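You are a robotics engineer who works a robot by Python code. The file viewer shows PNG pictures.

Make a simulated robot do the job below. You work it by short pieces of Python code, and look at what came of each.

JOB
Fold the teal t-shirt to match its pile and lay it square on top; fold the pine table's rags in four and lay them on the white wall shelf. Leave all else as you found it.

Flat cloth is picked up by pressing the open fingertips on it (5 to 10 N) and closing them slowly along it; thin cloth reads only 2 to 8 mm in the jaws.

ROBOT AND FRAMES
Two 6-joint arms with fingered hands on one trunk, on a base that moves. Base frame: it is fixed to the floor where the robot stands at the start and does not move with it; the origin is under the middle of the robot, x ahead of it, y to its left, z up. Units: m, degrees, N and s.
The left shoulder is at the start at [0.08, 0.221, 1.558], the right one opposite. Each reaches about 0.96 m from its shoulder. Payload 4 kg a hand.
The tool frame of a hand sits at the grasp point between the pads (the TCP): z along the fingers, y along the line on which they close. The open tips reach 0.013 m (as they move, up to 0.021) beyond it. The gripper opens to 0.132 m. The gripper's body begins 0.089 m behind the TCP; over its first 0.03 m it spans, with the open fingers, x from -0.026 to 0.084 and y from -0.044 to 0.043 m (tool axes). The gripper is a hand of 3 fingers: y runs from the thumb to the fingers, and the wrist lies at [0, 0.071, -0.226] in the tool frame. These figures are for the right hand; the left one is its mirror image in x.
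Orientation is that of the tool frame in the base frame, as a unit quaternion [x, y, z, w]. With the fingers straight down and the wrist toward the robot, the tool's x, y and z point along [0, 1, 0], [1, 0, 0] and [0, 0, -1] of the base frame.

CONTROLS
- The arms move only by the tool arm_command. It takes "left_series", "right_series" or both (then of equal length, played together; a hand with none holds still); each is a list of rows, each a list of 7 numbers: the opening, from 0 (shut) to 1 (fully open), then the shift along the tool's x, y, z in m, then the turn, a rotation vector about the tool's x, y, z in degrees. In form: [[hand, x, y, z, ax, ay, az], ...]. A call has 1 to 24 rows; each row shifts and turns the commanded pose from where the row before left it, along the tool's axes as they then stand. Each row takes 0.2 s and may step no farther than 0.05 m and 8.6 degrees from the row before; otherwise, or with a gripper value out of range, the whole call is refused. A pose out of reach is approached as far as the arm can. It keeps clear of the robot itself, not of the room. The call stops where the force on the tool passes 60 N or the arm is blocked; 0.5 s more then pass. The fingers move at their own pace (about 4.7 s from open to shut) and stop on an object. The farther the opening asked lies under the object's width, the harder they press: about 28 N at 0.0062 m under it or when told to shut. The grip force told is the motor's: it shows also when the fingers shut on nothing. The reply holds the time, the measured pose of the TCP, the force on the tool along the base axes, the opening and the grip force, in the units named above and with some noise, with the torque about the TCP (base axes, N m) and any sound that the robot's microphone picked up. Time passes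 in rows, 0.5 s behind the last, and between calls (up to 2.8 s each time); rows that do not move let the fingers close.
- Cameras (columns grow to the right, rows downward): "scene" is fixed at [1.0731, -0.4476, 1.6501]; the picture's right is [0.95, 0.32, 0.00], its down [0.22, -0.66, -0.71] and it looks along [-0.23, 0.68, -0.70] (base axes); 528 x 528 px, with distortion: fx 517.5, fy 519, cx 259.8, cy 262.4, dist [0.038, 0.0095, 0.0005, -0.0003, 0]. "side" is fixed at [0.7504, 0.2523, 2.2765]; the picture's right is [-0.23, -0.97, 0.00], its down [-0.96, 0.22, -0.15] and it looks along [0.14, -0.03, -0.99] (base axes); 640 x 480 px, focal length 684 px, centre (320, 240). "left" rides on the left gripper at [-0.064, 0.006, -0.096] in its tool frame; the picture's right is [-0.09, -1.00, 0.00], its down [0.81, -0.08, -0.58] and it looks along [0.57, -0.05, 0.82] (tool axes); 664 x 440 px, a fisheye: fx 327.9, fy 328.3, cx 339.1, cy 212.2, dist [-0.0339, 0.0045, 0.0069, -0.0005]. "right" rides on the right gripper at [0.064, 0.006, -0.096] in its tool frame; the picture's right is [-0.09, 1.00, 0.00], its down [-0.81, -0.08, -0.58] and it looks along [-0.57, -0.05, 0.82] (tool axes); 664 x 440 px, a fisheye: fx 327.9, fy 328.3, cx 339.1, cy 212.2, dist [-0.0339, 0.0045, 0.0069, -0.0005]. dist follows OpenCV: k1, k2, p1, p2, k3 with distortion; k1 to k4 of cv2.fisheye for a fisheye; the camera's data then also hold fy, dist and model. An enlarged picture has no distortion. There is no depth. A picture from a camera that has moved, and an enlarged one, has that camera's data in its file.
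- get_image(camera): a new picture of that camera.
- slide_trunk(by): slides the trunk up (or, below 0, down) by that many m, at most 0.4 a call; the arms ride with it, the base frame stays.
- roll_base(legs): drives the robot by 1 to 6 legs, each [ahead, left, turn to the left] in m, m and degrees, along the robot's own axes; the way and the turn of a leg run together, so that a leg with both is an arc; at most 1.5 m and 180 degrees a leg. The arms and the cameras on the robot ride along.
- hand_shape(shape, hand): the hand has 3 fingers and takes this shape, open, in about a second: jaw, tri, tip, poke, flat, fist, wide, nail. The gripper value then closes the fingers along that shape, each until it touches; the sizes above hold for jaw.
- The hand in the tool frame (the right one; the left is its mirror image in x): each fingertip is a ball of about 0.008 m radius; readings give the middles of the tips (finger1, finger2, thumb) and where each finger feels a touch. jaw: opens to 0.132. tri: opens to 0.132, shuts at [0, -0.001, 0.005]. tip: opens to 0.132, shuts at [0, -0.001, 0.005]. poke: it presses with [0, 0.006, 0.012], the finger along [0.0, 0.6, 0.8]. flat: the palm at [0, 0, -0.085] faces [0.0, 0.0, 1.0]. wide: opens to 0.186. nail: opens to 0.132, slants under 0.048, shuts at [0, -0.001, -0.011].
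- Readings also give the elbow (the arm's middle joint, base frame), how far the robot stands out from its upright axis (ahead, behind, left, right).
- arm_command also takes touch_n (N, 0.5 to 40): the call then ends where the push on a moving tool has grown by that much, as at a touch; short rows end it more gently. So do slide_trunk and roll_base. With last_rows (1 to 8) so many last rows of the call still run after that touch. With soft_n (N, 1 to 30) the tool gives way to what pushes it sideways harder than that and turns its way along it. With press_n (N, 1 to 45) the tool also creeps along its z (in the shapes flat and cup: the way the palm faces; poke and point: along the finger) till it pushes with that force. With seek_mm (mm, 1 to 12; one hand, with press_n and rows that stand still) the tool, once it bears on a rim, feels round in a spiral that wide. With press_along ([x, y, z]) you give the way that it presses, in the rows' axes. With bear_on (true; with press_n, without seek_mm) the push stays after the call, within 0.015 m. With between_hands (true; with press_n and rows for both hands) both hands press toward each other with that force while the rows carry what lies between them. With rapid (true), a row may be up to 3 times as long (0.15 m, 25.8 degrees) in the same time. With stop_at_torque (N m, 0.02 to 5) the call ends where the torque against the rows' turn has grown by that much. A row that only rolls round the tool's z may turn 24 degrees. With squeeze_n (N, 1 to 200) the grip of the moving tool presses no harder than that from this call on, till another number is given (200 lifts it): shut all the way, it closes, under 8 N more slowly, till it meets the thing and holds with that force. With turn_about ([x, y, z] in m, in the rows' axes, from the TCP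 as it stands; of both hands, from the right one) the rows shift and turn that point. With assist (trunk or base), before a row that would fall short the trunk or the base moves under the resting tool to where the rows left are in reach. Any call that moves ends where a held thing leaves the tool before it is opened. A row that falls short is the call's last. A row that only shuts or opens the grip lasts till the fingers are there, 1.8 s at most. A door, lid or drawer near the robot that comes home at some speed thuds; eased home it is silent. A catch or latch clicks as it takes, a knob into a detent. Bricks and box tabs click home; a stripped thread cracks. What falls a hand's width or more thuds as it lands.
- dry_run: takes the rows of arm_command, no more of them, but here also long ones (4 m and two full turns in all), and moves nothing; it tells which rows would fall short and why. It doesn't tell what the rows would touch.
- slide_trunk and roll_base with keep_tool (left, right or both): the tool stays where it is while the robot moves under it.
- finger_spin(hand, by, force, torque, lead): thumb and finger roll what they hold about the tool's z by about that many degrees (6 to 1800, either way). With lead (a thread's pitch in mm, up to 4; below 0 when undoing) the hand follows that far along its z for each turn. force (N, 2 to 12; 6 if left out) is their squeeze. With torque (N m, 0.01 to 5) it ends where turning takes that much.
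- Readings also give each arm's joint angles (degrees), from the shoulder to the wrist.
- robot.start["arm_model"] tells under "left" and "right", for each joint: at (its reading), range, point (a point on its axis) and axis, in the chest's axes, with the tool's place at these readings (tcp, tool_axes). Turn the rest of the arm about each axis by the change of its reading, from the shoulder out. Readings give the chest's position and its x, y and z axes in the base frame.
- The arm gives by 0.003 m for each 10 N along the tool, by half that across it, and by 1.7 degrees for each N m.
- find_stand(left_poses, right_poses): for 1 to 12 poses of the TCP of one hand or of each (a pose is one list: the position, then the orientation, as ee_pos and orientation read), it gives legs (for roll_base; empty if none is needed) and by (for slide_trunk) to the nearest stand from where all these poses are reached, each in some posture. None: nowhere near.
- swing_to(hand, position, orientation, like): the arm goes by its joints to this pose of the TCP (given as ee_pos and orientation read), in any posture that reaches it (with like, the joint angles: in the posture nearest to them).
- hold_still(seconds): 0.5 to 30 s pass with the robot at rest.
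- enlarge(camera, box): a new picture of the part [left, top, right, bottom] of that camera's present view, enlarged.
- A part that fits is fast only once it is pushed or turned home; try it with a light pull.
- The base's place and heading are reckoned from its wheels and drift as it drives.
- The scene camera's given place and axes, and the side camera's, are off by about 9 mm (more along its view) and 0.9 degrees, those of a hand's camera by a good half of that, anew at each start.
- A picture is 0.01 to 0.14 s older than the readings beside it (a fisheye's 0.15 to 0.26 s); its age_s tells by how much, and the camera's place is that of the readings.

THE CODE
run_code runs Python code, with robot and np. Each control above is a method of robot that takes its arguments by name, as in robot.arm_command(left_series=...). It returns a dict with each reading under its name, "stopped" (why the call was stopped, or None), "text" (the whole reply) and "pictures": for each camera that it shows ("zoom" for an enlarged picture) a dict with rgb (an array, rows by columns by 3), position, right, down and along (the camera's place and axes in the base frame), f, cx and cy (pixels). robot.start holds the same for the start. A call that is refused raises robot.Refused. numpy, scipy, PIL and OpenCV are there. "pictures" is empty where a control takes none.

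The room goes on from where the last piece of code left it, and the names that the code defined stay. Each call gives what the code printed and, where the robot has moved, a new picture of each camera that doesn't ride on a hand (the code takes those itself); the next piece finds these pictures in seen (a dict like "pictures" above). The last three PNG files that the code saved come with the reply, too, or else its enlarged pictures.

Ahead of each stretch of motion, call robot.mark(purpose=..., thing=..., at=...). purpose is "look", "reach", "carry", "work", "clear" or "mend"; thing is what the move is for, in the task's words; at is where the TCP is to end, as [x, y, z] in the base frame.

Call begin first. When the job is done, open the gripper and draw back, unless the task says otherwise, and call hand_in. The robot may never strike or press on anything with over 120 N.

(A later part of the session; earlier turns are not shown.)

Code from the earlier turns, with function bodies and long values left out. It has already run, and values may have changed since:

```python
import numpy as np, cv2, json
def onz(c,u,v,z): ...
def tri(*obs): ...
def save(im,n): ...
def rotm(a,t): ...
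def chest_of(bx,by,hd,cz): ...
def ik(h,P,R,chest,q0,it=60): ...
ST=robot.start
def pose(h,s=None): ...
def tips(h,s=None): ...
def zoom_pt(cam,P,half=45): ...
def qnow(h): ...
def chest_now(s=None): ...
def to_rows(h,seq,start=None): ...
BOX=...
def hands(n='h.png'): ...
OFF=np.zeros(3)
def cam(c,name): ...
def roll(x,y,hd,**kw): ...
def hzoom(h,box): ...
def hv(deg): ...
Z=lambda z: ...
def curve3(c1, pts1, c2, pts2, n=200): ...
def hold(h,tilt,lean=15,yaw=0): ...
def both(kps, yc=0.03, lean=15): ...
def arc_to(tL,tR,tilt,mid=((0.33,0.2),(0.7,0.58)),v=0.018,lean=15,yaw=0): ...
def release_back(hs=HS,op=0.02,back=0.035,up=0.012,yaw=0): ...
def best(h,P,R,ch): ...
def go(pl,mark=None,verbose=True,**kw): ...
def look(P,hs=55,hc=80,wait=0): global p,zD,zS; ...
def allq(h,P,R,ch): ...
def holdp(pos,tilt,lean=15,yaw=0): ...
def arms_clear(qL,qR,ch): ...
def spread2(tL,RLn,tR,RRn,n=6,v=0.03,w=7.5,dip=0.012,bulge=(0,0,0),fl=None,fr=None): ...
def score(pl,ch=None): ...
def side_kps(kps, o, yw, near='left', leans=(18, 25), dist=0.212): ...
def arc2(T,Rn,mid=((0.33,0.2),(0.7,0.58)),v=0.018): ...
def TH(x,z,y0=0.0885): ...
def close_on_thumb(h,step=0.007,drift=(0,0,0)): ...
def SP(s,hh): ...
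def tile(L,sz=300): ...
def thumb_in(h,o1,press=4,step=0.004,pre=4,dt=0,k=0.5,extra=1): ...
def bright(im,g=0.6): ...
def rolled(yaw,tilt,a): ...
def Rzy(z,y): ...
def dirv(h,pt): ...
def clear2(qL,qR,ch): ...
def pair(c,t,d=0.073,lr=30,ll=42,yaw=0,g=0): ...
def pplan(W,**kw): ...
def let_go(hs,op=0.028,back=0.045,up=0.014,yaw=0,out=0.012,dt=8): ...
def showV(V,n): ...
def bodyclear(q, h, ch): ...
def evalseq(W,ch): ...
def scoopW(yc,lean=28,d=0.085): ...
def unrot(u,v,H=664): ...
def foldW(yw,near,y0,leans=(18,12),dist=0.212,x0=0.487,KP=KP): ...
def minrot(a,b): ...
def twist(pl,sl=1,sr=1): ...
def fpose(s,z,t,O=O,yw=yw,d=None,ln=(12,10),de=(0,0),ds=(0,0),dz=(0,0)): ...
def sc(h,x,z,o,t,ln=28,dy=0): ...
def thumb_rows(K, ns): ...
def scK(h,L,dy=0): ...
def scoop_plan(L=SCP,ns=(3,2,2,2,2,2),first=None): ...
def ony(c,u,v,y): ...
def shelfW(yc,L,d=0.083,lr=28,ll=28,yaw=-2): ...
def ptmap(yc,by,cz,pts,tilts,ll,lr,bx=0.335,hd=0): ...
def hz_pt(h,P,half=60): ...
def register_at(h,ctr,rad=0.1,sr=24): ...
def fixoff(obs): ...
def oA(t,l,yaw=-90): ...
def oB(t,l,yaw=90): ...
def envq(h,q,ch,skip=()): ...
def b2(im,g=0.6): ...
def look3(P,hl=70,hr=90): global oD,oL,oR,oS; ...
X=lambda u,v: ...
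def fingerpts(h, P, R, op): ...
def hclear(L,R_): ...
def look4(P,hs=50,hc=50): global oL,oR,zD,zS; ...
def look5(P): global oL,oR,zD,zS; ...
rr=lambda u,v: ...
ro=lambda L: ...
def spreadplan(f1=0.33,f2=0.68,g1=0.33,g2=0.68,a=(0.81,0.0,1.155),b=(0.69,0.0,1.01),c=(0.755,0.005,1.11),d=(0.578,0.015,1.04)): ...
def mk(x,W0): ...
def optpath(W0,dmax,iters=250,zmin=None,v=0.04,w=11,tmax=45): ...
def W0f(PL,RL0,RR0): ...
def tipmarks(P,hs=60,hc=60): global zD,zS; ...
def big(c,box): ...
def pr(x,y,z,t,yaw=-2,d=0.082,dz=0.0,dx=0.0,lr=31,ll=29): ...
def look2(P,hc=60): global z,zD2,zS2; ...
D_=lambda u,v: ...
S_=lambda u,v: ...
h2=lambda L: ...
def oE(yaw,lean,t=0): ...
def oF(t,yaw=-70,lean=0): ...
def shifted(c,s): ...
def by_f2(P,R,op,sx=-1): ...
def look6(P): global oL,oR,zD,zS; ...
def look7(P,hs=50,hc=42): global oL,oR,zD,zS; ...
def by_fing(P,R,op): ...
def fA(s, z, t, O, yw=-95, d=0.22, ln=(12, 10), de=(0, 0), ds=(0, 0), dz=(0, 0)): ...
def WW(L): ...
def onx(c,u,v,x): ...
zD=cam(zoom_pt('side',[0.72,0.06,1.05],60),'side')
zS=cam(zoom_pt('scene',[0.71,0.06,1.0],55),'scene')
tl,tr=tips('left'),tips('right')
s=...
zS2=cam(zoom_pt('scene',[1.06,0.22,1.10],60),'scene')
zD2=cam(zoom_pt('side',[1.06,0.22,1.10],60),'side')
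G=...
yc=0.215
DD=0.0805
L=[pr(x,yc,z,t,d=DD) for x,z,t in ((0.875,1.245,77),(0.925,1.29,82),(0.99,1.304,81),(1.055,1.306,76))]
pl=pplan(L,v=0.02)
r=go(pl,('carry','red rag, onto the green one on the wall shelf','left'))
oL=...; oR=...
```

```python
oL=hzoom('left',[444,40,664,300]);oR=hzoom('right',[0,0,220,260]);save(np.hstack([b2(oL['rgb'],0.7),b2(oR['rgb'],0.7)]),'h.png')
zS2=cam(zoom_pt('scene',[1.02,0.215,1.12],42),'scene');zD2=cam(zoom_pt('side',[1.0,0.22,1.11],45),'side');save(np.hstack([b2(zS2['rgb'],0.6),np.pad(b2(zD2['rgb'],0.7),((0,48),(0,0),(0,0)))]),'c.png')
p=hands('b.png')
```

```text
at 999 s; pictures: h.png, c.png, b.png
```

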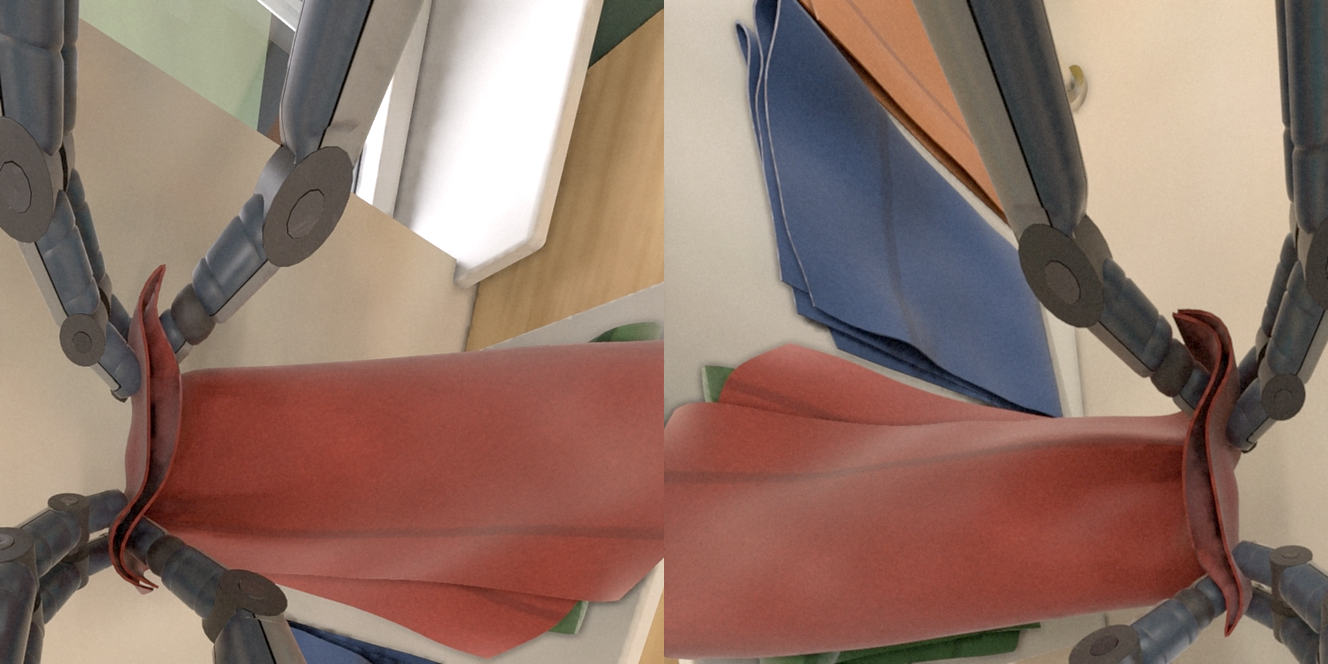

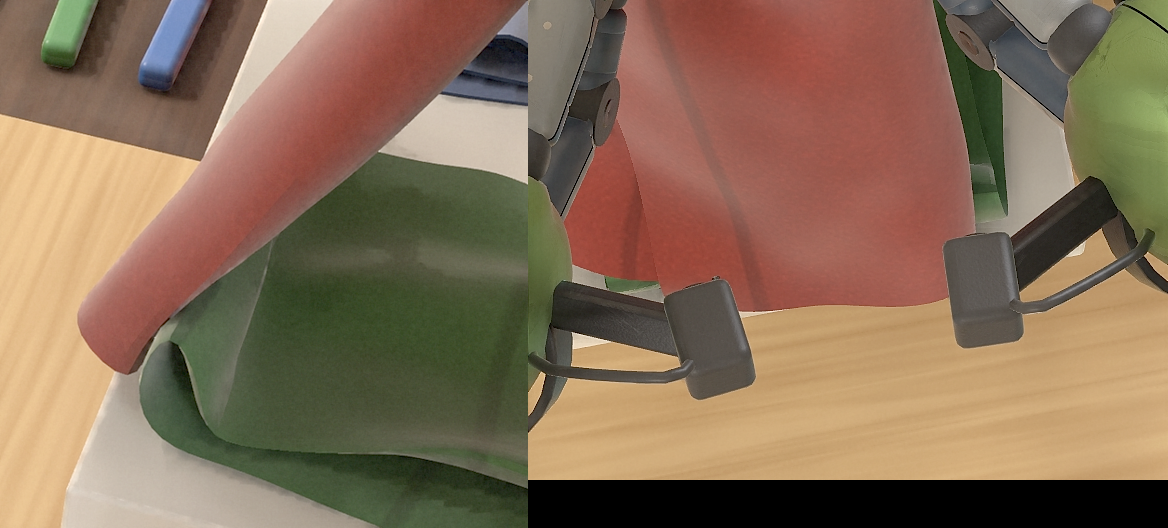

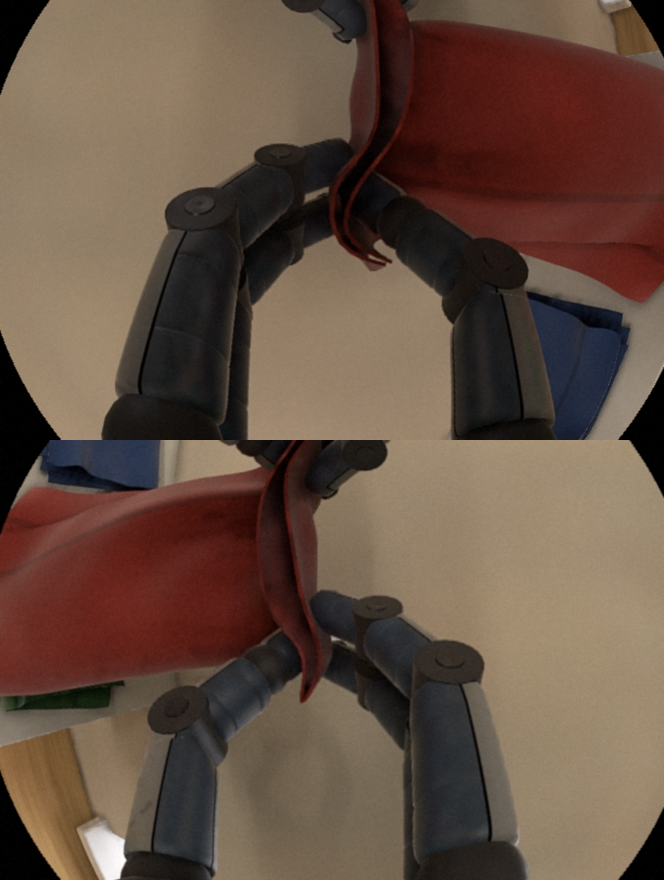

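```python
print('wall layer corner',tri((oL,487,658),(oR,788-664,344)))
print('wall layer stripe end',tri((oL,565,622),(oR,724-664,383)))
print('robot layer corner',tri((oL,618,600),(oR,676-664,407)))
print('green left front',tri((oL,578,634),(oR,704-664,364)))
print('robot layer',[onz(zD2,u-528,v,1.10).round(3) for u,v in ((662,285),(760,310),(900,306),(945,298))],[onz(zD2,u-528,v,1.13).round(3) for u,v in ((640,180),(975,225))])
print('crease end',tri((zS2,130,372),(zD2,975-528,262)),tri((zS2,80,318),(zD2,935-528,303)))
print('green right front',tri((zS2,142,395),(zD2,1007-528,218)))
```

```text
wall layer corner (array([1.0239, 0.3108, 1.091 ]), [0.0007, 0.0007])
wall layer stripe end (array([1.0038, 0.2813, 1.0931]), [0.0013, 0.0013])
robot layer corner (array([0.9936, 0.2674, 1.0884]), [0.0012, 0.0012])
green left front (array([0.9993, 0.2853, 1.0975]), [0.0015, 0.0015])
robot layer [array([0.994, 0.27 , 1.1  ]), array([0.979, 0.24 , 1.1  ]), array([0.971, 0.195, 1.1  ]), array([0.97, 0.18, 1.1 ])] [array([1.023, 0.269, 1.13 ]), array([0.985, 0.167, 1.13 ])]
crease end (array([0.9837, 0.1692, 1.0986]), [0.0039, 0.0039]) (array([0.9698, 0.1843, 1.1007]), [0.0009, 0.0009])
green right front (array([0.9918, 0.1555, 1.1053]), [0.0013, 0.0013])
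at 999 s; pictures: none, as the robot has not moved
```

```python
def pr2(x,y,z,tl,tr,ll,lr,d=0.08,yaw=-2,dz=0,dx=0):
    c=np.array([x,y,z]);u=hv(yaw+90)*d/2+Z(dz/2)-hv(yaw)*dx/2
    return (c+u,hold('left',tl,ll,yaw),0),(c-u,hold('right',tr,lr,yaw),0)
bx,by,hd=ST['robot x, y, heading'];print(chest_now()[0])
for b in (bx,0.27,0.22):
  ch=chest_of(b,by,hd,1.585 if b!=bx else chest_now()[0][2])
  for x,z in ((0.96,1.355),(1.0,1.35),(1.147,1.21)):
    out=[]
    for t in (75,68,60,52,45):
        A,B=pr2(x,yc,z,t,t,21,21);qa,ea=ik('left',A[0],A[1],ch,qnow('left'));qb,eb=ik('right',B[0],B[1],ch,qnow('right'))
        out.append((t,round(qa[4]),round(qb[4]),round(qa[2]),round(max(ea,eb),3)))
    print(b,x,z,out)
for ll,lr,tl,tr in ((21,21,72,72),(23,19,74,66),(19,19,76,64),(16,16,80,60)):
    A,B=pr2(1.0,yc,1.35,tl,tr,ll,lr);pl=pplan([(A,B)]);rows={h:to_rows(h,pl[h]) for h in pl}
    print(ll,lr,tl,tr,hclear((A[0],A[1],0),(B[0],B[1],0))[:2],robot.dry_run(**{h+'_series':rows[h] for h in rows})['text'][:200])
```

```text
[0.3378 0.2075 1.5775]
0.3365 0.96 1.355 [(75, -108, -107, 128, np.float64(0.0)), (68, -115, -115, 126, np.float64(0.012)), (60, -115, -115, 123, np.float64(0.077)), (52, -115, -115, 120, np.float64(0.139)), (45, -115, -115, 117, np.float64(0.188))]
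0.3365 1.0 1.35 [(75, -104, -104, 120, np.float64(0.0)), (68, -113, -112, 118, np.float64(0.0)), (60, -115, -115, 115, np.float64(0.046)), (52, -115, -115, 111, np.float64(0.103)), (45, -115, -115, 108, np.float64(0.149))]
0.3365 1.147 1.21 [(75, -73, -72, 77, np.float64(0.0)), (68, -81, -80, 75, np.float64(0.0)), (60, -89, -88, 71, np.float64(0.0)), (52, -96, -95, 65, np.float64(0.0)), (45, -101, -100, 58, np.float64(0.0))]
0.27 0.96 1.355 [(75, -102, -101, 115, np.float64(0.0)), (68, -111, -110, 113, np.float64(0.0)), (60, -115, -115, 109, np.float64(0.027)), (52, -115, -115, 105, np.float64(0.081)), (45, -115, -115, 101, np.float64(0.124))]
0.27 1.0 1.35 [(75, -98, -98, 107, np.float64(0.0)), (68, -106, -106, 104, np.float64(0.0)), (60, -115, -114, 100, np.float64(0.0)), (52, -115, -115, 95, np.float64(0.045)), (45, -115, -115, 90, np.float64(0.084))]
0.27 1.147 1.21 [(75, -63, -62, 55, np.float64(0.0)), (68, -70, -70, 52, np.float64(0.0)), (60, -77, -76, 45, np.float64(0.0)), (52, -80, -80, 32, np.float64(0.0)), (45, -84, -74, 24, np.float64(0.008))]
0.22 0.96 1.355 [(75, -98, -97, 105, np.float64(0.0)), (68, -106, -105, 102, np.float64(0.0)), (60, -114, -113, 98, np.float64(0.0)), (52, -115, -115, 93, np.float64(0.041)), (45, -115, -115, 88, np.float64(0.079))]
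0.22 1.0 1.35 [(75, -94, -93, 96, np.float64(0.0)), (68, -101, -101, 93, np.float64(0.0)), (60, -109, -108, 88, np.float64(0.0)), (52, -115, -115, 82, np.float64(0.004)), (45, -115, -115, 76, np.float64(0.037))]
0.22 1.147 1.21 [(75, -49, -49, 24, np.float64(0.0)), (68, -49, -50, 7, np.float64(0.005)), (60, -68, -66, 25, np.float64(0.019)), (52, -77, -76, 25, np.float64(0.037)), (45, -85, -83, 25, np.float64(0.055))]
21 21 72 72 [(-0.0077, 'cam', 'cam'), (0.0367, 'cam', 'palm')] every row is in reach
left fingertips at the last pose, as now bent (base frame): [[1.002, 0.241, 1.355], [1.011, 0.263, 1.352], [1.001, 0.253, 1.343]]
right fingertips at the last pose, as now bent (
23 19 74 66 [(-0.0028, 'cam', 'cam'), (0.0371, 'f2d', 'f1d')] every row is in reach
left fingertips at the last pose, as now bent (base frame): [[1.002, 0.241, 1.356], [1.011, 0.263, 1.352], [1.001, 0.253, 1.343]]
right fingertips at the last pose, as now bent (
19 19 76 64 [(-0.0038, 'cam', 'cam'), (0.0302, 'cam', 'palm')] right hand would fall short: row 3 (row 3: joint 5 at its end (1 is at the shoulder); short by 0.005 m and 1.0 degrees; no clear posture reaches the last pose from here; it does with the base -0.071 m
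16 16 80 60 [(0.0062, 'cam', 'cam'), (0.0232, 'cam', 'palm')] right hand would fall short: row 3, 4 (row 3: joint 5 at its end (1 is at the shoulder); short by 0.003 m and 1.0 degrees; no clear posture reaches the last pose from here; it does with the base -0.1
at 999 s; pictures: scene, side
```

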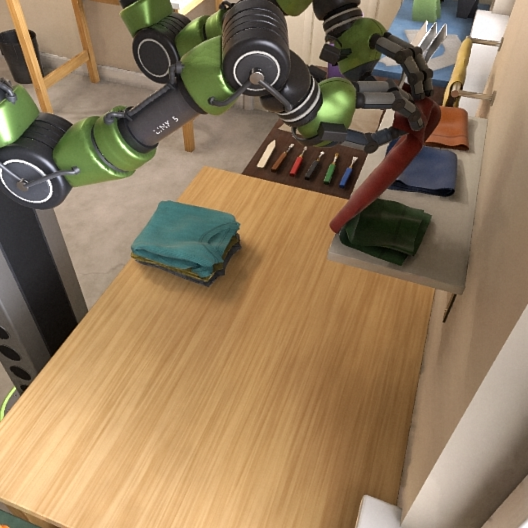

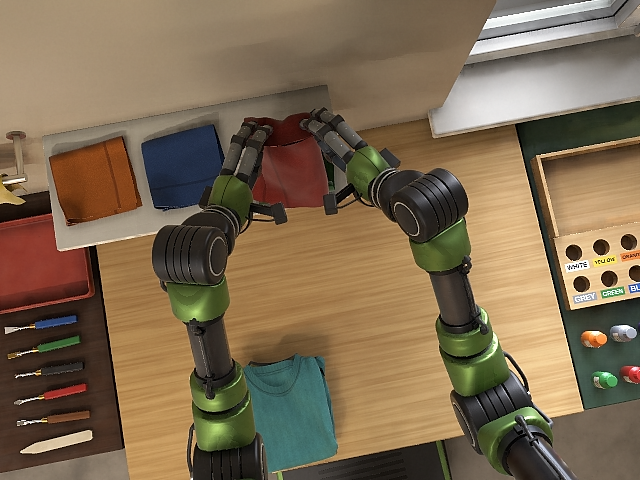

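```python
L=[pr2(1.02,yc,1.313,77,77,28,29,d=0.08),pr2(0.982,yc,1.333,77,76,25,25,d=0.0795),pr2(0.975,yc,1.362,75,73,23,22,d=0.079)]
pl=pplan(L,v=0.014);r=go(pl,('mend','red rag, let the strip hang straight again','left'))
def look8(P=(0.99,0.215,1.2)):
    global zS2,zD2,oL,oR
    zS2=cam(zoom_pt('scene',P,95),'scene');zD2=cam(zoom_pt('side',[P[0],P[1],1.2],60),'side');save(np.hstack([b2(zS2['rgb'],0.7),np.pad(b2(zD2['rgb'],0.7),((0,48),(0,0),(0,0)))]),'c.png')
    oL=hzoom('left',[364,20,664,320]);oR=hzoom('right',[0,0,300,300]);save(np.hstack([b2(oL['rgb'],0.7),b2(oR['rgb'],0.7)]),'h.png')
if r: look8()
```

```text
rows 10 bad [] 0 margin {'left': (7, 4, 9), 'right': (5, 4, 9)} dq {'left': 3, 'right': 4} arms (np.float64(-0.002), 'cam', 'cam', 9) env (np.float64(0.117), 'L', 'fing', 'wall', 0) qend {'left': [-11, 19, 124, 13, -108, -3], 'right': [-17, 20, 124, 7, -110, 4]}
t 1001.5 stopped None
  left [0.9757 0.2546 1.3614] F [1.3, 1.1, -2.0] open 0.0 ff 27.6 q [-11.5, 18.2, 0.0, 125.2, 12.5, -108.3, -2.9]
  right [0.9738 0.1757 1.362 ] F [1.2, 3.6, -3.1] open 0.0 ff 28.2 q [-16.8, 19.8, 0.0, 124.5, 7.1, -110.3, 4.2]
  >> ["left joints allow a turn about the tool's z of: [160.0, -170.0]", "right joints allow a turn about the tool's z of: [160.0, -170.0]"]
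at 1003 s; pictures: scene, side, c.png, h.png
```

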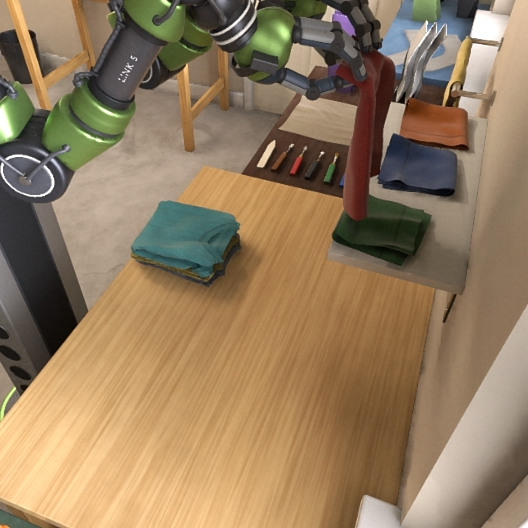

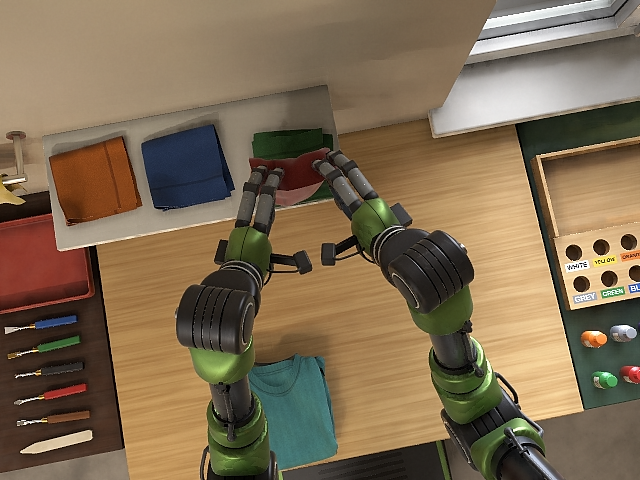

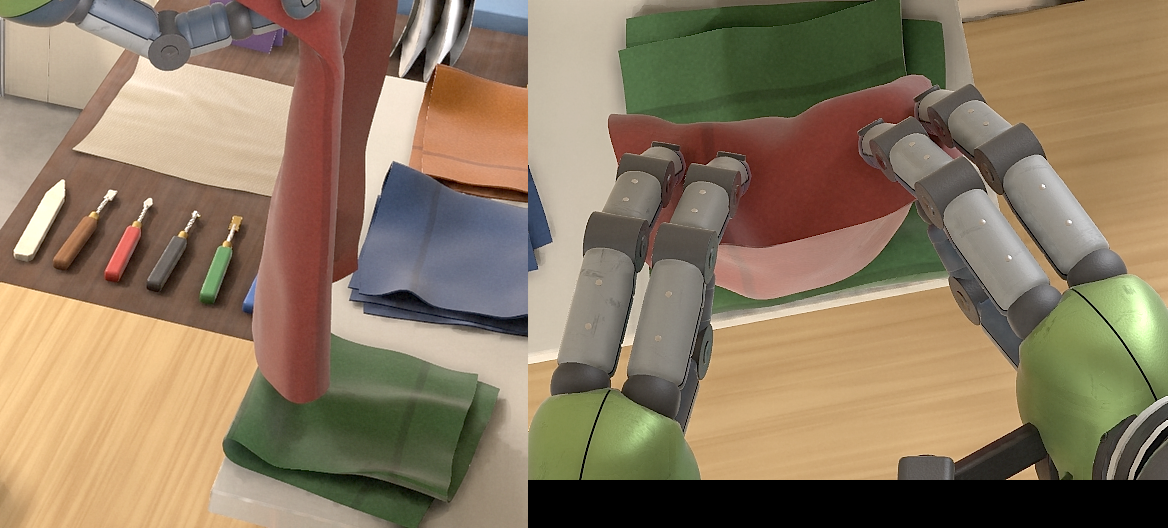

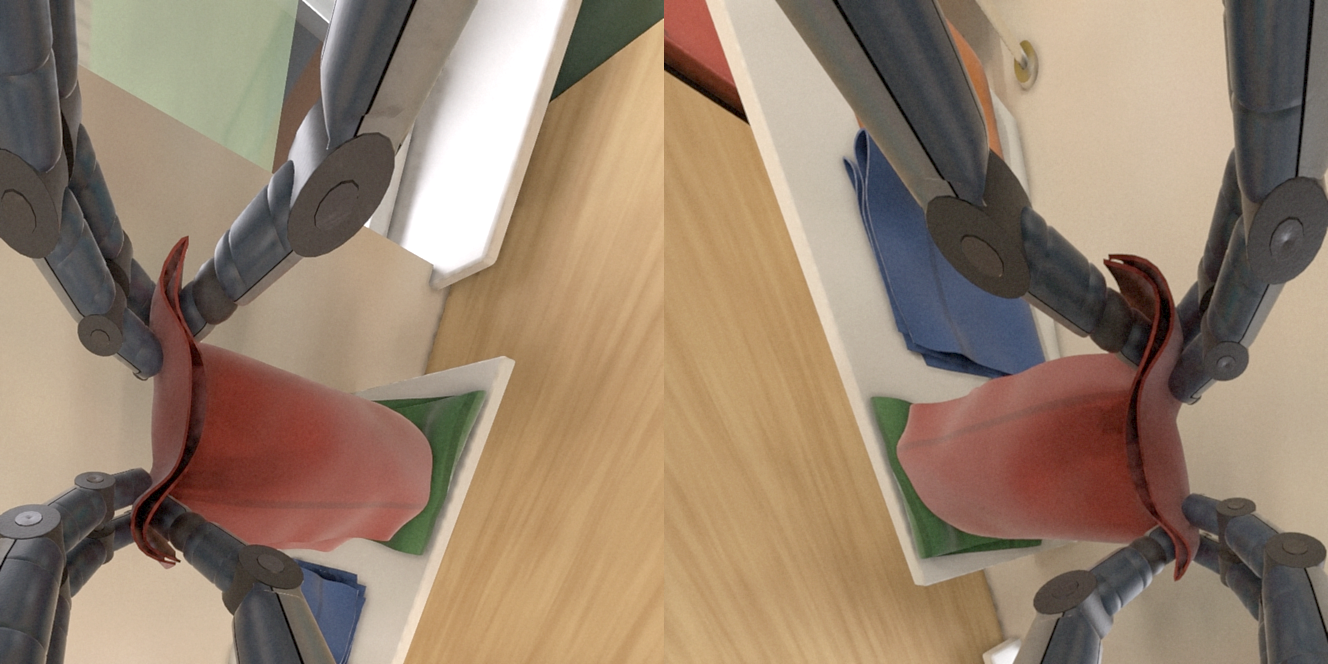

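```python
print('robot layer corner',tri((oL,388,541),(oR,910-664,403)))
print('stripe end',tri((oL,427,507),(oR,898-664,447)))
ptsR=[(898-664,455),(912-664,485),(930-664,513),(950-664,528),(985-664,538)]
C=curve3(oL,[(432,480),(432,455),(425,432),(405,415),(380,402)],oR,ptsR)
for nm,(u,v) in (('wing tip',(325,398)),('wing low',(305,403)),('valley',(258,364)),('wall corner',(357,270))):
    print(nm,[onz(zS2,u,v,z).round(3) for z in (1.125,1.135,1.145)])
print('side',[onz(zD2,u-528,v,1.13).round(3) for u,v in ((716,287),(765,299),(840,281),(880,250),(910,208))])
zS3=cam(zoom_pt('scene',[1.0,0.22,1.15],45),'scene');save(b2(zS3['rgb'],0.6),'a.png')
```

```text
robot layer corner (array([1.0023, 0.2753, 1.1247]), [0.0005, 0.0005])
stripe end (array([0.9888, 0.2429, 1.1156]), [0.0003, 0.0003])
(432, 480) [264. 510.] [1.448  0.1554 0.0484] 0.0
(432, 455) [271. 517.] [1.0834 0.1745 0.9133] 0.0
(425, 432) [286. 528.] [1.0363 0.1674 1.0418] 0.0001
(405, 415) [309. 535.] [1.0222 0.163  1.1067] 0.0001
(380, 402) [321. 538.] [0.9932 0.1698 1.1843] 0.004
wing tip [array([1.03 , 0.192, 1.125]), array([1.03 , 0.18 , 1.135]), array([1.031, 0.168, 1.145])]
wing low [array([1.02 , 0.184, 1.125]), array([1.02 , 0.172, 1.135]), array([1.021, 0.16 , 1.145])]
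valley [array([0.987, 0.209, 1.125]), array([0.988, 0.197, 1.135]), array([0.99 , 0.184, 1.145])]
wall corner [array([1.026, 0.322, 1.125]), array([1.027, 0.307, 1.135]), array([1.027, 0.293, 1.145])]
side [array([0.99 , 0.258, 1.13 ]), array([0.981, 0.239, 1.13 ]), array([0.982, 0.206, 1.13 ]), array([0.991, 0.187, 1.13 ]), array([1.006, 0.17 , 1.13 ])]
at 1004 s; pictures: a.png
```

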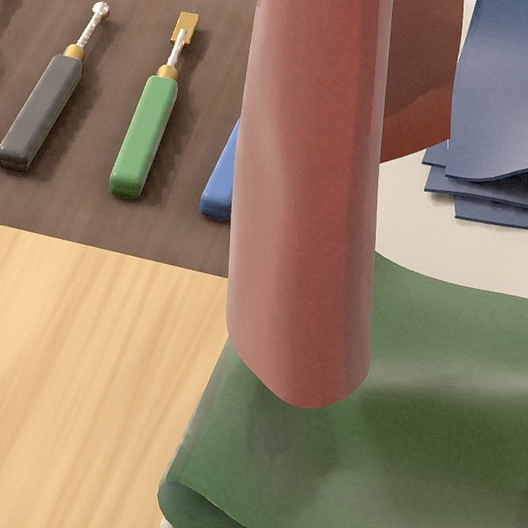

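```python
for nm,(u,v) in (('wall corner',(450,143)),('wall edge',(415,152)),('wall edge',(380,162)),('wing tip',(369,385)),('wing low',(312,408)),('flank',(265,378)),('valley',(228,335))):
    print(nm,[onz(zS3,u,v,z).round(3) for z in (1.12,1.135,1.15)])
oL2=hzoom('left',[470,170,610,310]);oR2=hzoom('right',[70,130,210,270]);save(np.hstack([b2(oL2['rgb'],0.8),b2(oR2['rgb'],0.8)]),'h.png')
zS4=cam(zoom_pt('scene',[0.99,0.22,1.30],50),'scene');save(b2(zS4['rgb'],0.6),'a.png')
```

```text
wall corner [array([1.03 , 0.321, 1.12 ]), array([1.031, 0.3  , 1.135]), array([1.031, 0.278, 1.15 ])]
wall edge [array([1.02 , 0.313, 1.12 ]), array([1.022, 0.292, 1.135]), array([1.023, 0.271, 1.15 ])]
wall edge [array([1.011, 0.305, 1.12 ]), array([1.013, 0.284, 1.135]), array([1.014, 0.262, 1.15 ])]
wing tip [array([1.027, 0.202, 1.12 ]), array([1.028, 0.184, 1.135]), array([1.029, 0.165, 1.15 ])]
wing low [array([1.014, 0.187, 1.12 ]), array([1.016, 0.169, 1.135]), array([1.017, 0.151, 1.15 ])]
flank [array([1.   , 0.195, 1.12 ]), array([1.001, 0.177, 1.135]), array([1.003, 0.159, 1.15 ])]
valley [array([0.986, 0.21 , 1.12 ]), array([0.988, 0.192, 1.135]), array([0.99 , 0.173, 1.15 ])]
at 1004 s; pictures: h.png, a.png
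```

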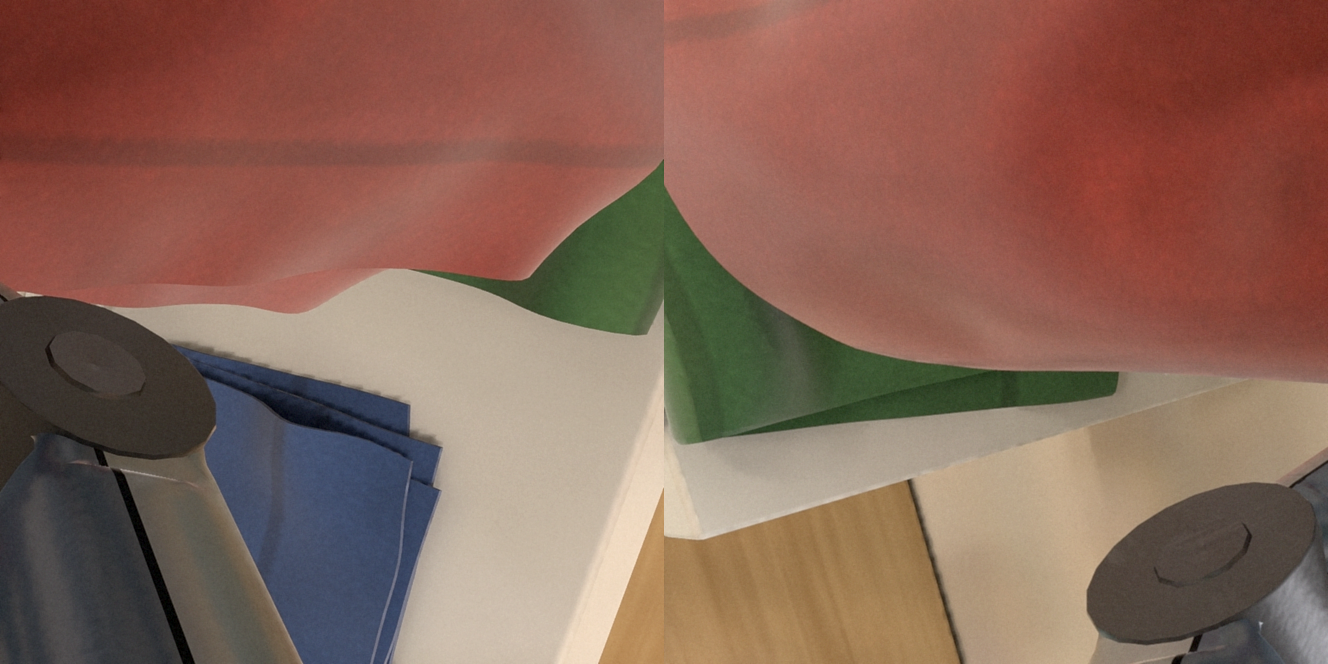

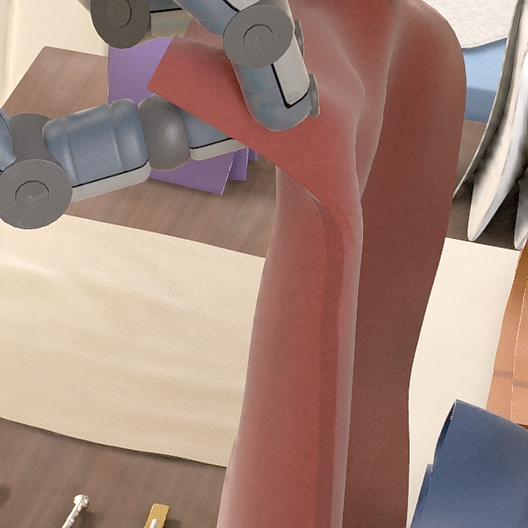

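```python
print('wall corner',tri((oL2,300,313),(zS3,450,143)))
pl=pplan([pr2(0.968,0.201,1.360,75,73,31,13,d=0.079)],v=0.008,w=2.5);r=go(pl,('carry','red rag, onto the green one on the wall shelf','left'))
def look9():
    global zS3,oL,oR,zD2
    zS3=cam(zoom_pt('scene',[1.0,0.22,1.17],62),'scene');zD2=cam(zoom_pt('side',[1.02,0.215,1.15],60),'side');save(np.hstack([b2(zS3['rgb'],0.6),np.pad(b2(zD2['rgb'],0.7),((0,48),(0,0),(0,0)))]),'c.png')
    oL=hzoom('left',[424,60,664,300]);oR=hzoom('right',[0,30,240,270]);save(np.hstack([b2(oL['rgb'],0.75),b2(oR['rgb'],0.75)]),'h.png')
if r: look9()
```

```text
wall corner (array([1.034 , 0.2906, 1.145 ]), [0.0042, 0.0042])
rows 5 bad [] 0 margin {'left': (7, 4, 0), 'right': (4, 4, 2)} dq {'left': 2, 'right': 2} arms (np.float64(-0.003), 'cam', 'cam', 0) env (np.float64(0.195), 'L', 'fing', 'wall', 0) qend {'left': [-9, 19, 123, 20, -107, -8], 'right': [-20, 19, 126, -2, -111, 9]}
t 1005.2 stopped None
  left [0.9697 0.2402 1.3597] F [2.0, 1.7, -1.5] open 0.0 ff 28.0 q [-9.6, 17.9, 0.0, 124.0, 19.6, -107.1, -7.7]
  right [0.9668 0.1618 1.3602] F [0.9, 4.2, -3.2] open 0.0 ff 28.1 q [-20.2, 18.8, 0.0, 126.3, -2.2, -111.5, 9.1]
  >> ["left joints allow a turn about the tool's z of: [150.0, -180.0]", "right joints allow a turn about the tool's z of: [150.0, -180.0]"]
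at 1006 s; pictures: scene, side, c.png, h.png
```

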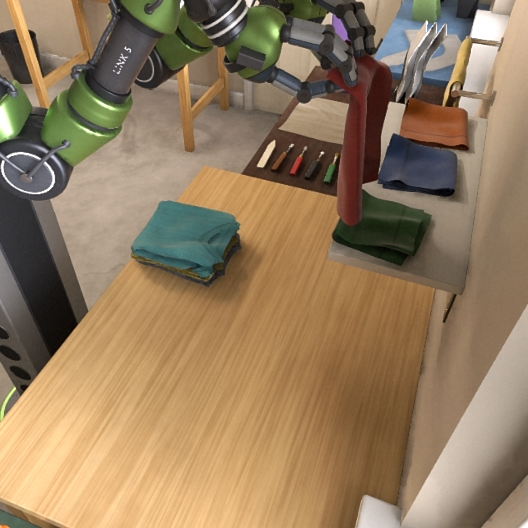

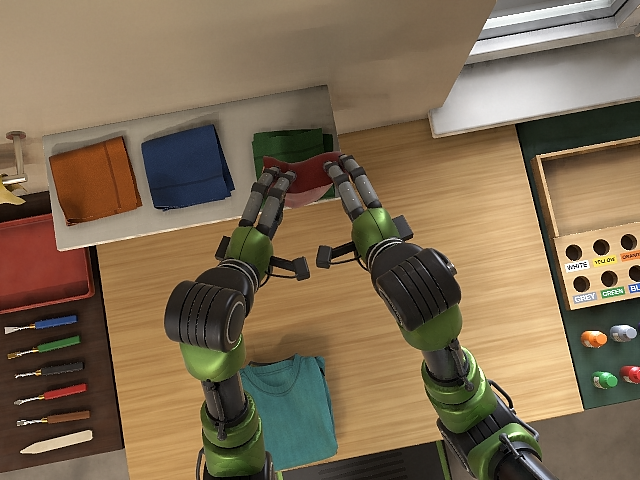

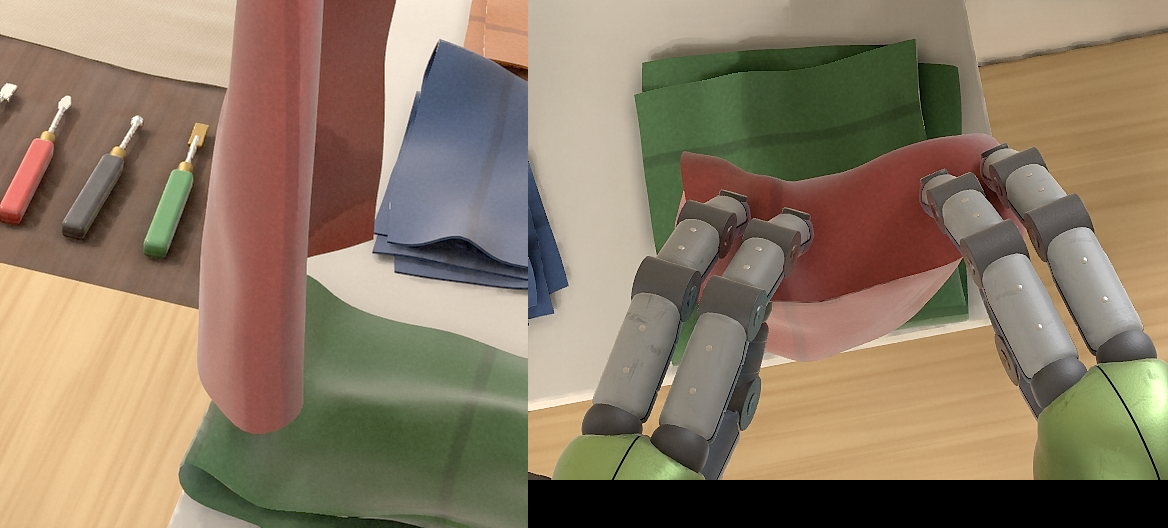

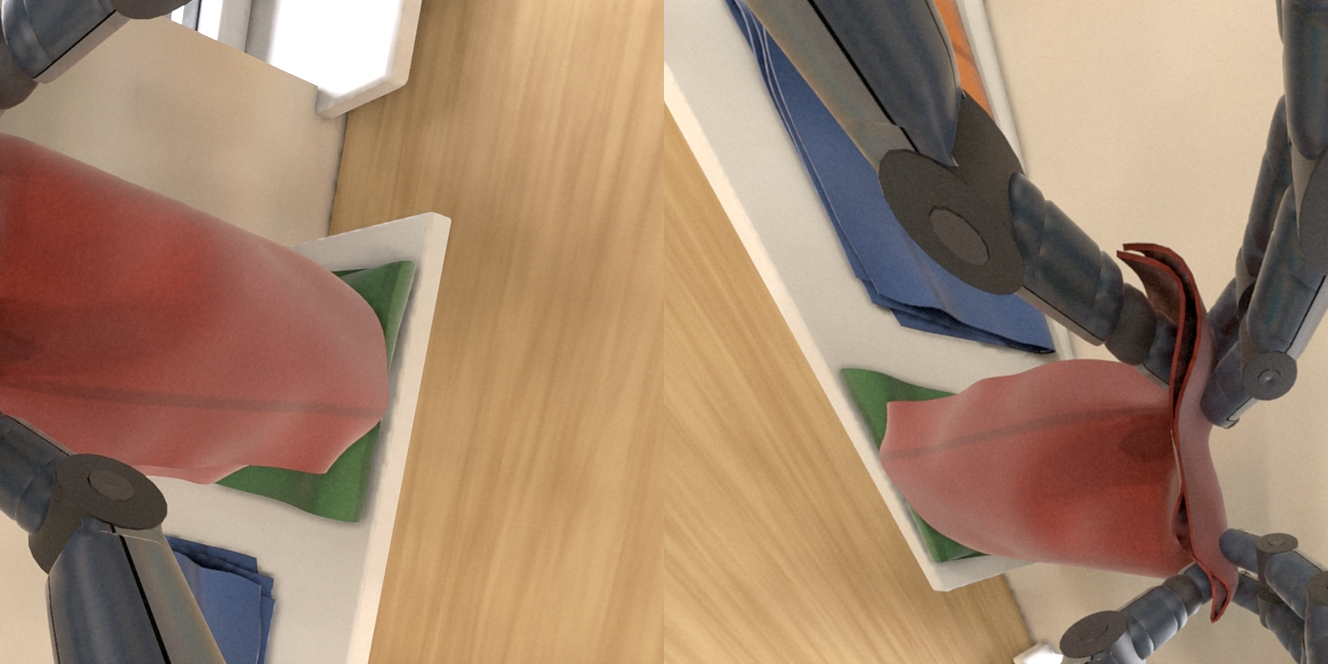

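```python
def pr3(x,y,z,tl,tr,ll,lr,rl,rr,**kw):
    A,B=pr2(x,y,z,tl,tr,ll,lr,**kw)
    return (A[0],A[1]@rotm([0,0,1],np.radians(rl)),0),(B[0],B[1]@rotm([0,0,1],np.radians(-rr)),0)
pl=pplan([pr3(0.974,0.207,1.360,76,75,25,19,26,26,d=0.078)],v=0.008,w=5);print(hclear((*pl['left'][-1][:2],0),(*pl['right'][-1][:2],0)))
r=go(pl,('mend','red rag, let the strip hang flat','left'))
if r: look9()
```

```text
[(0.0026, 'cam', 'cam'), (0.0218, 'f2p', 'f1p'), (0.0227, 'f2m', 'f1p')]
rows 7 bad [] 0 margin {'left': (8, 4, 0), 'right': (4, 4, 0)} dq {'left': 4, 'right': 4} arms (np.float64(-0.005), 'cam', 'cam', 1) env (np.float64(0.199), 'L', 'fing', 'wall', 3) qend {'left': [-16, 17, 125, -6, -101, -25], 'right': [-22, 18, 125, -16, -105, -17]}
t 1007.4 stopped None
  left [0.9756 0.2443 1.3599] F [1.1, -2.5, -1.6] open 0.0 ff 28.4 q [-16.1, 16.6, 0.0, 125.8, -5.0, -102.3, -25.4]
  right [0.9728 0.1688 1.3598] F [0.7, 7.7, -3.3] open 0.0 ff 28.5 q [-22.4, 17.3, 0.0, 125.4, -16.7, -105.0, -17.3]
  >> ["left joints allow a turn about the tool's z of: [130.0, -200.0]", "right joints allow a turn about the tool's z of: [190.0, -150.0]"]
at 1008 s; pictures: scene, side, c.png, h.png
```

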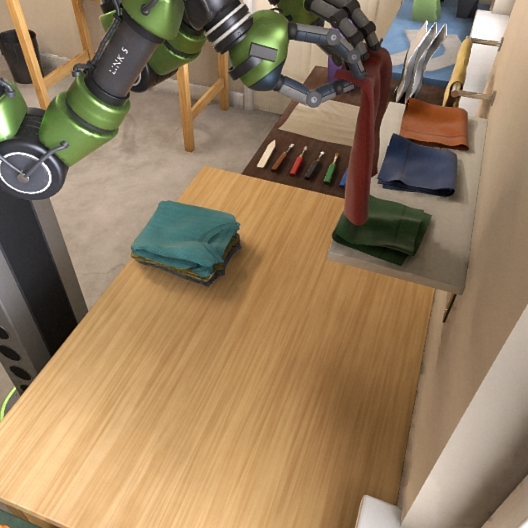

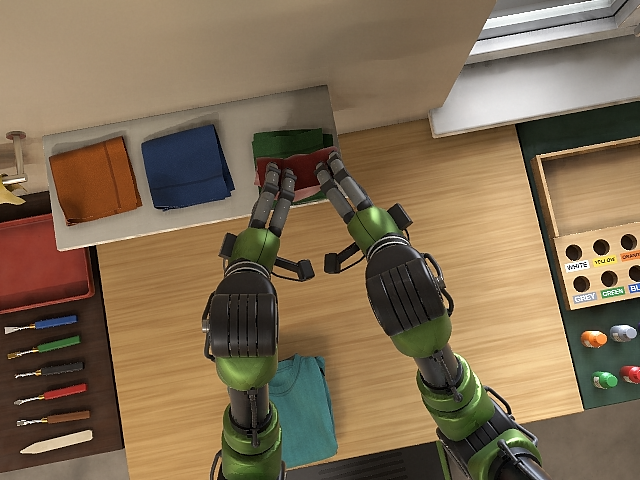

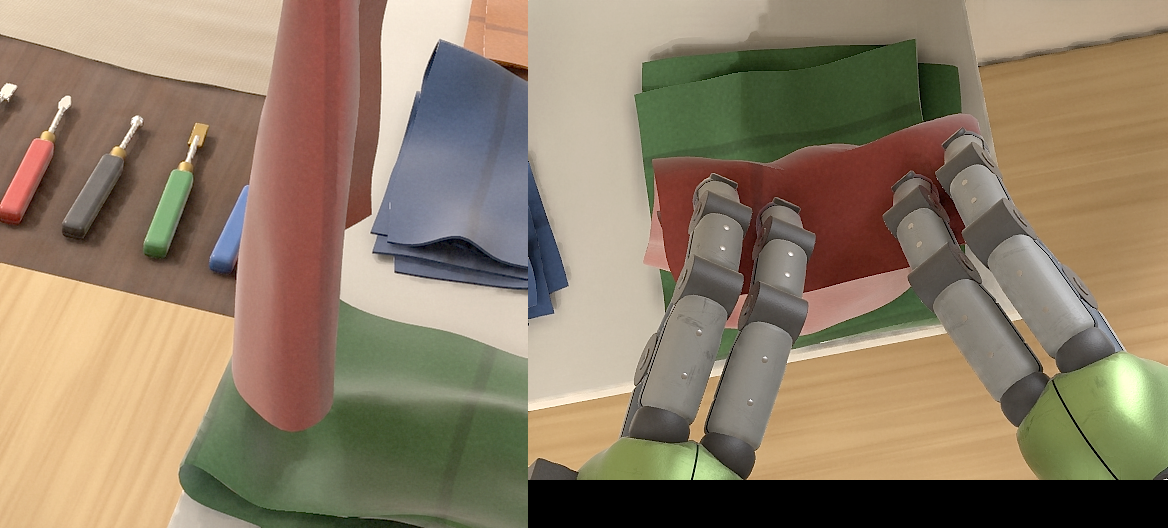

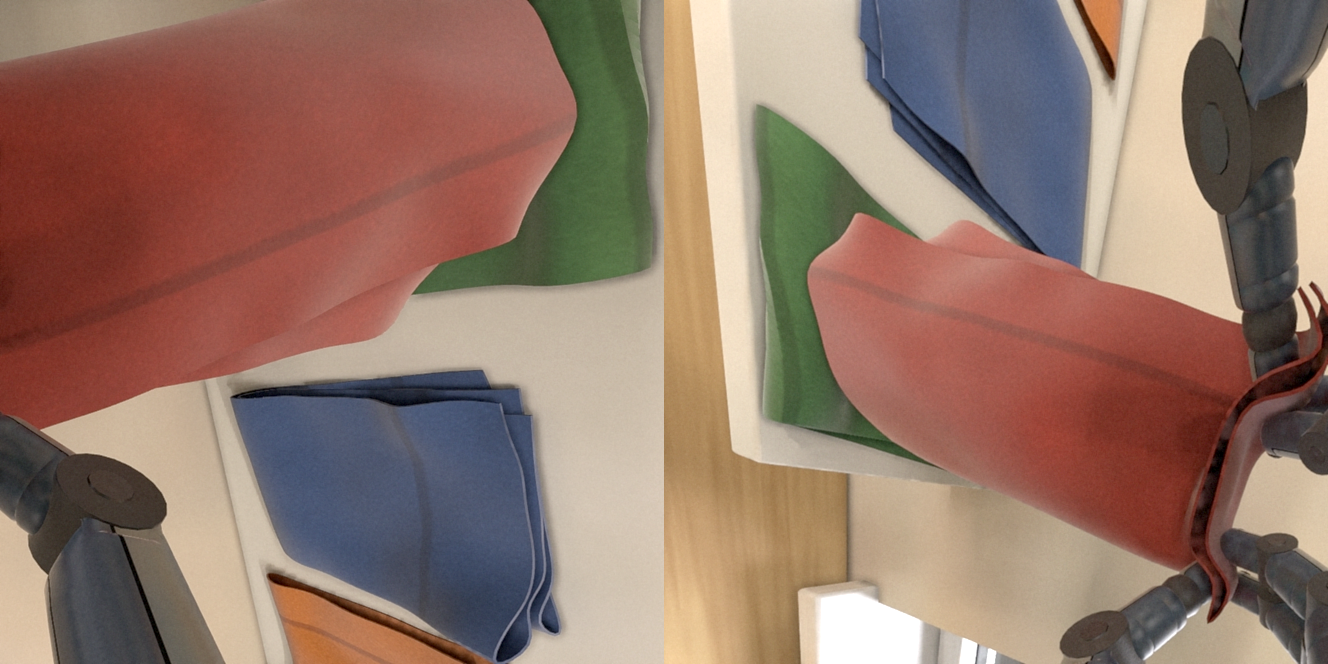

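```python
print('robot corner',tri((oL,516,238),(oR,857-664,213)),'wall corner',tri((oL,385,333),(oR,962-664,221)),'stripe',tri((oL,572,122),(oR,810-664,268)))
for b in (0.22,0.18,0.15,0.12):
  ch=chest_of(b,0.21,0,1.587)
  for x,z in ((0.98,1.355),(0.99,1.34),(1.03,1.315),(1.06,1.29)):
    out=[]
    for t in (60,52,46,40,34):
        A,B=pr3(x,0.207,z,t,t,23,22,8,8);qa,ea=ik('left',A[0],A[1],ch,qnow('left'));qb,eb=ik('right',B[0],B[1],ch,qnow('right'))
        out.append((t,round(qa[4]),round(qb[4]),round(qa[2]),round(float(max(ea,eb)),3)))
    print(b,x,z,out)
```

```text
robot corner (array([1.0018, 0.2615, 1.1272]), [0.001, 0.001]) wall corner (array([1.0363, 0.2894, 1.1387]), [0.0012, 0.0012]) stripe (array([0.9888, 0.2289, 1.1226]), [0.0007, 0.0007])
0.22 0.98 1.355 [(60, -111, -111, 93, 0.0), (52, -115, -115, 87, 0.022), (46, -115, -115, 83, 0.053), (40, -115, -115, 77, 0.081), (34, -115, -115, 71, 0.104)]
0.22 0.99 1.34 [(60, -108, -108, 90, 0.0), (52, -115, -115, 84, 0.002), (46, -115, -115, 79, 0.032), (40, -115, -115, 73, 0.059), (34, -115, -115, 67, 0.08)]
0.22 1.03 1.315 [(60, -100, -101, 78, 0.0), (52, -107, -107, 72, 0.0), (46, -111, -111, 66, 0.0), (40, -114, -114, 58, 0.0), (34, -115, -115, 49, 0.01)]
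0.22 1.06 1.29 [(60, -93, -94, 68, 0.0), (52, -99, -100, 60, 0.0), (46, -102, -103, 53, 0.0), (40, -104, -105, 43, 0.0), (34, -102, -105, 26, 0.0)]
0.18 0.98 1.355 [(60, -106, -107, 83, 0.0), (52, -112, -113, 76, 0.0), (46, -115, -115, 70, 0.013), (40, -115, -115, 63, 0.035), (34, -115, -115, 55, 0.051)]
0.18 0.99 1.34 [(60, -103, -104, 80, 0.0), (52, -109, -110, 73, 0.0), (46, -113, -114, 67, 0.0), (40, -115, -115, 59, 0.013), (34, -115, -115, 50, 0.026)]
0.18 1.03 1.315 [(60, -94, -95, 66, 0.0), (52, -100, -101, 58, 0.0), (46, -103, -104, 50, 0.0), (40, -104, -106, 38, 0.0), (34, -97, -104, 13, 0.002)]
0.18 1.06 1.29 [(60, -86, -87, 53, 0.0), (52, -90, -92, 42, 0.0), (46, -89, -93, 27, 0.0), (40, -85, -90, 6, 0.017), (34, -91, -90, 6, 0.037)]
0.15 0.98 1.355 [(60, -102, -103, 74, 0.0), (52, -108, -109, 67, 0.0), (46, -111, -112, 60, 0.0), (40, -113, -114, 51, 0.0), (34, -113, -115, 39, 0.002)]
0.15 0.99 1.34 [(60, -99, -100, 71, 0.0), (52, -105, -105, 63, 0.0), (46, -108, -109, 55, 0.0), (40, -109, -111, 46, 0.0), (34, -108, -111, 30, 0.0)]
0.15 1.03 1.315 [(60, -89, -90, 55, 0.0), (52, -93, -95, 44, 0.0), (46, -93, -96, 30, 0.0), (40, -89, -89, 9, 0.016), (34, -93, -92, 6, 0.035)]
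0.15 1.06 1.29 [(60, -78, -80, 36, 0.0), (52, -78, -80, 18, 0.006), (46, -79, -78, 6, 0.027), (40, -85, -84, 6, 0.045), (34, -91, -90, 6, 0.065)]
0.12 0.98 1.355 [(60, -97, -98, 64, 0.0), (52, -102, -103, 56, 0.0), (46, -104, -106, 46, 0.0), (40, -104, -106, 32, 0.0), (34, -98, -99, 9, 0.014)]
0.12 0.99 1.34 [(60, -94, -95, 60, 0.0), (52, -98, -100, 51, 0.0), (46, -100, -102, 40, 0.0), (40, -95, -101, 18, 0.0), (34, -95, -94, 6, 0.024)]
0.12 1.03 1.315 [(60, -81, -83, 39, 0.0), (52, -77, -84, 12, 0.002), (46, -80, -80, 6, 0.024), (40, -87, -86, 6, 0.043), (34, -93, -92, 6, 0.063)]
0.12 1.06 1.29 [(60, -63, -69, 6, 0.018), (52, -72, -71, 6, 0.038), (46, -78, -77, 6, 0.055), (40, -85, -84, 6, 0.073), (34, -91, -90, 6, 0.092)]
at 1008 s; pictures: none, as the robot has not moved
```

```python
robot.mark(purpose='mend',thing='red rag, let the strip hang flat',at=pose('left')[0].round(3).tolist())
r=roll(0.165,0.21,0,keep_tool='both');print(chest_now()[0])
pl=pplan([pr3(0.985,0.207,1.356,47,47,24,22,10,10,d=0.078)],v=0.008,w=5);print(hclear((*pl['left'][-1][:2],0),(*pl['right'][-1][:2],0)))
r=go(pl,('mend','red rag, let the strip hang flat','left'))
if r: look9()
```

```text
t 1012.6 stopped None
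  left [0.981  0.243  1.3597] F [0.7, -1.3, -1.4] open 0.0 ff 27.9 q [-11.4, 36.4, 0.0, 91.3, -1.9, -86.9, -27.9]
  right [0.9783 0.1679 1.3591] F [0.5, 7.2, -3.1] open 0.0 ff 28.2 q [-15.4, 36.5, 0.0, 91.9, -11.9, -89.8, -18.5]
[0.1649, 0.2098, -0.2] []
[0.1726 0.2097 1.5775]
[(-0.0011, 'cam', 'cam'), (0.0328, 'f2d', 'f1d'), (0.0364, 'f2m', 'f1m')]
rows 10 bad [] 0 margin {'left': (1, 4, 9), 'right': (1, 4, 8)} dq {'left': 4, 'right': 4} arms (np.float64(-0.005), 'cam', 'cam', 3) env (np.float64(0.174), 'L', 'fing', 'wall', 9) qend {'left': [-9, 56, 66, 12, -114, -11], 'right': [-10, 55, 69, 10, -114, -6]}
t 1015.7 stopped None
  left [0.9856 0.2456 1.3562] F [-0.1, -0.8, -1.3] open 0.0 ff 28.0 q [-8.7, 55.3, 0.0, 68.5, 12.5, -114.7, -10.5]
  right [0.9828 0.1682 1.3567] F [0.9, 3.9, -1.8] open 0.0 ff 28.1 q [-10.4, 54.6, 0.0, 70.5, 9.6, -115.4, -5.6]
  >> ["left joints allow a turn about the tool's z of: [160.0, -180.0]", "right joints allow a turn about the tool's z of: [180.0, -170.0]"]
at 1016 s; pictures: scene, side, c.png, h.png
```

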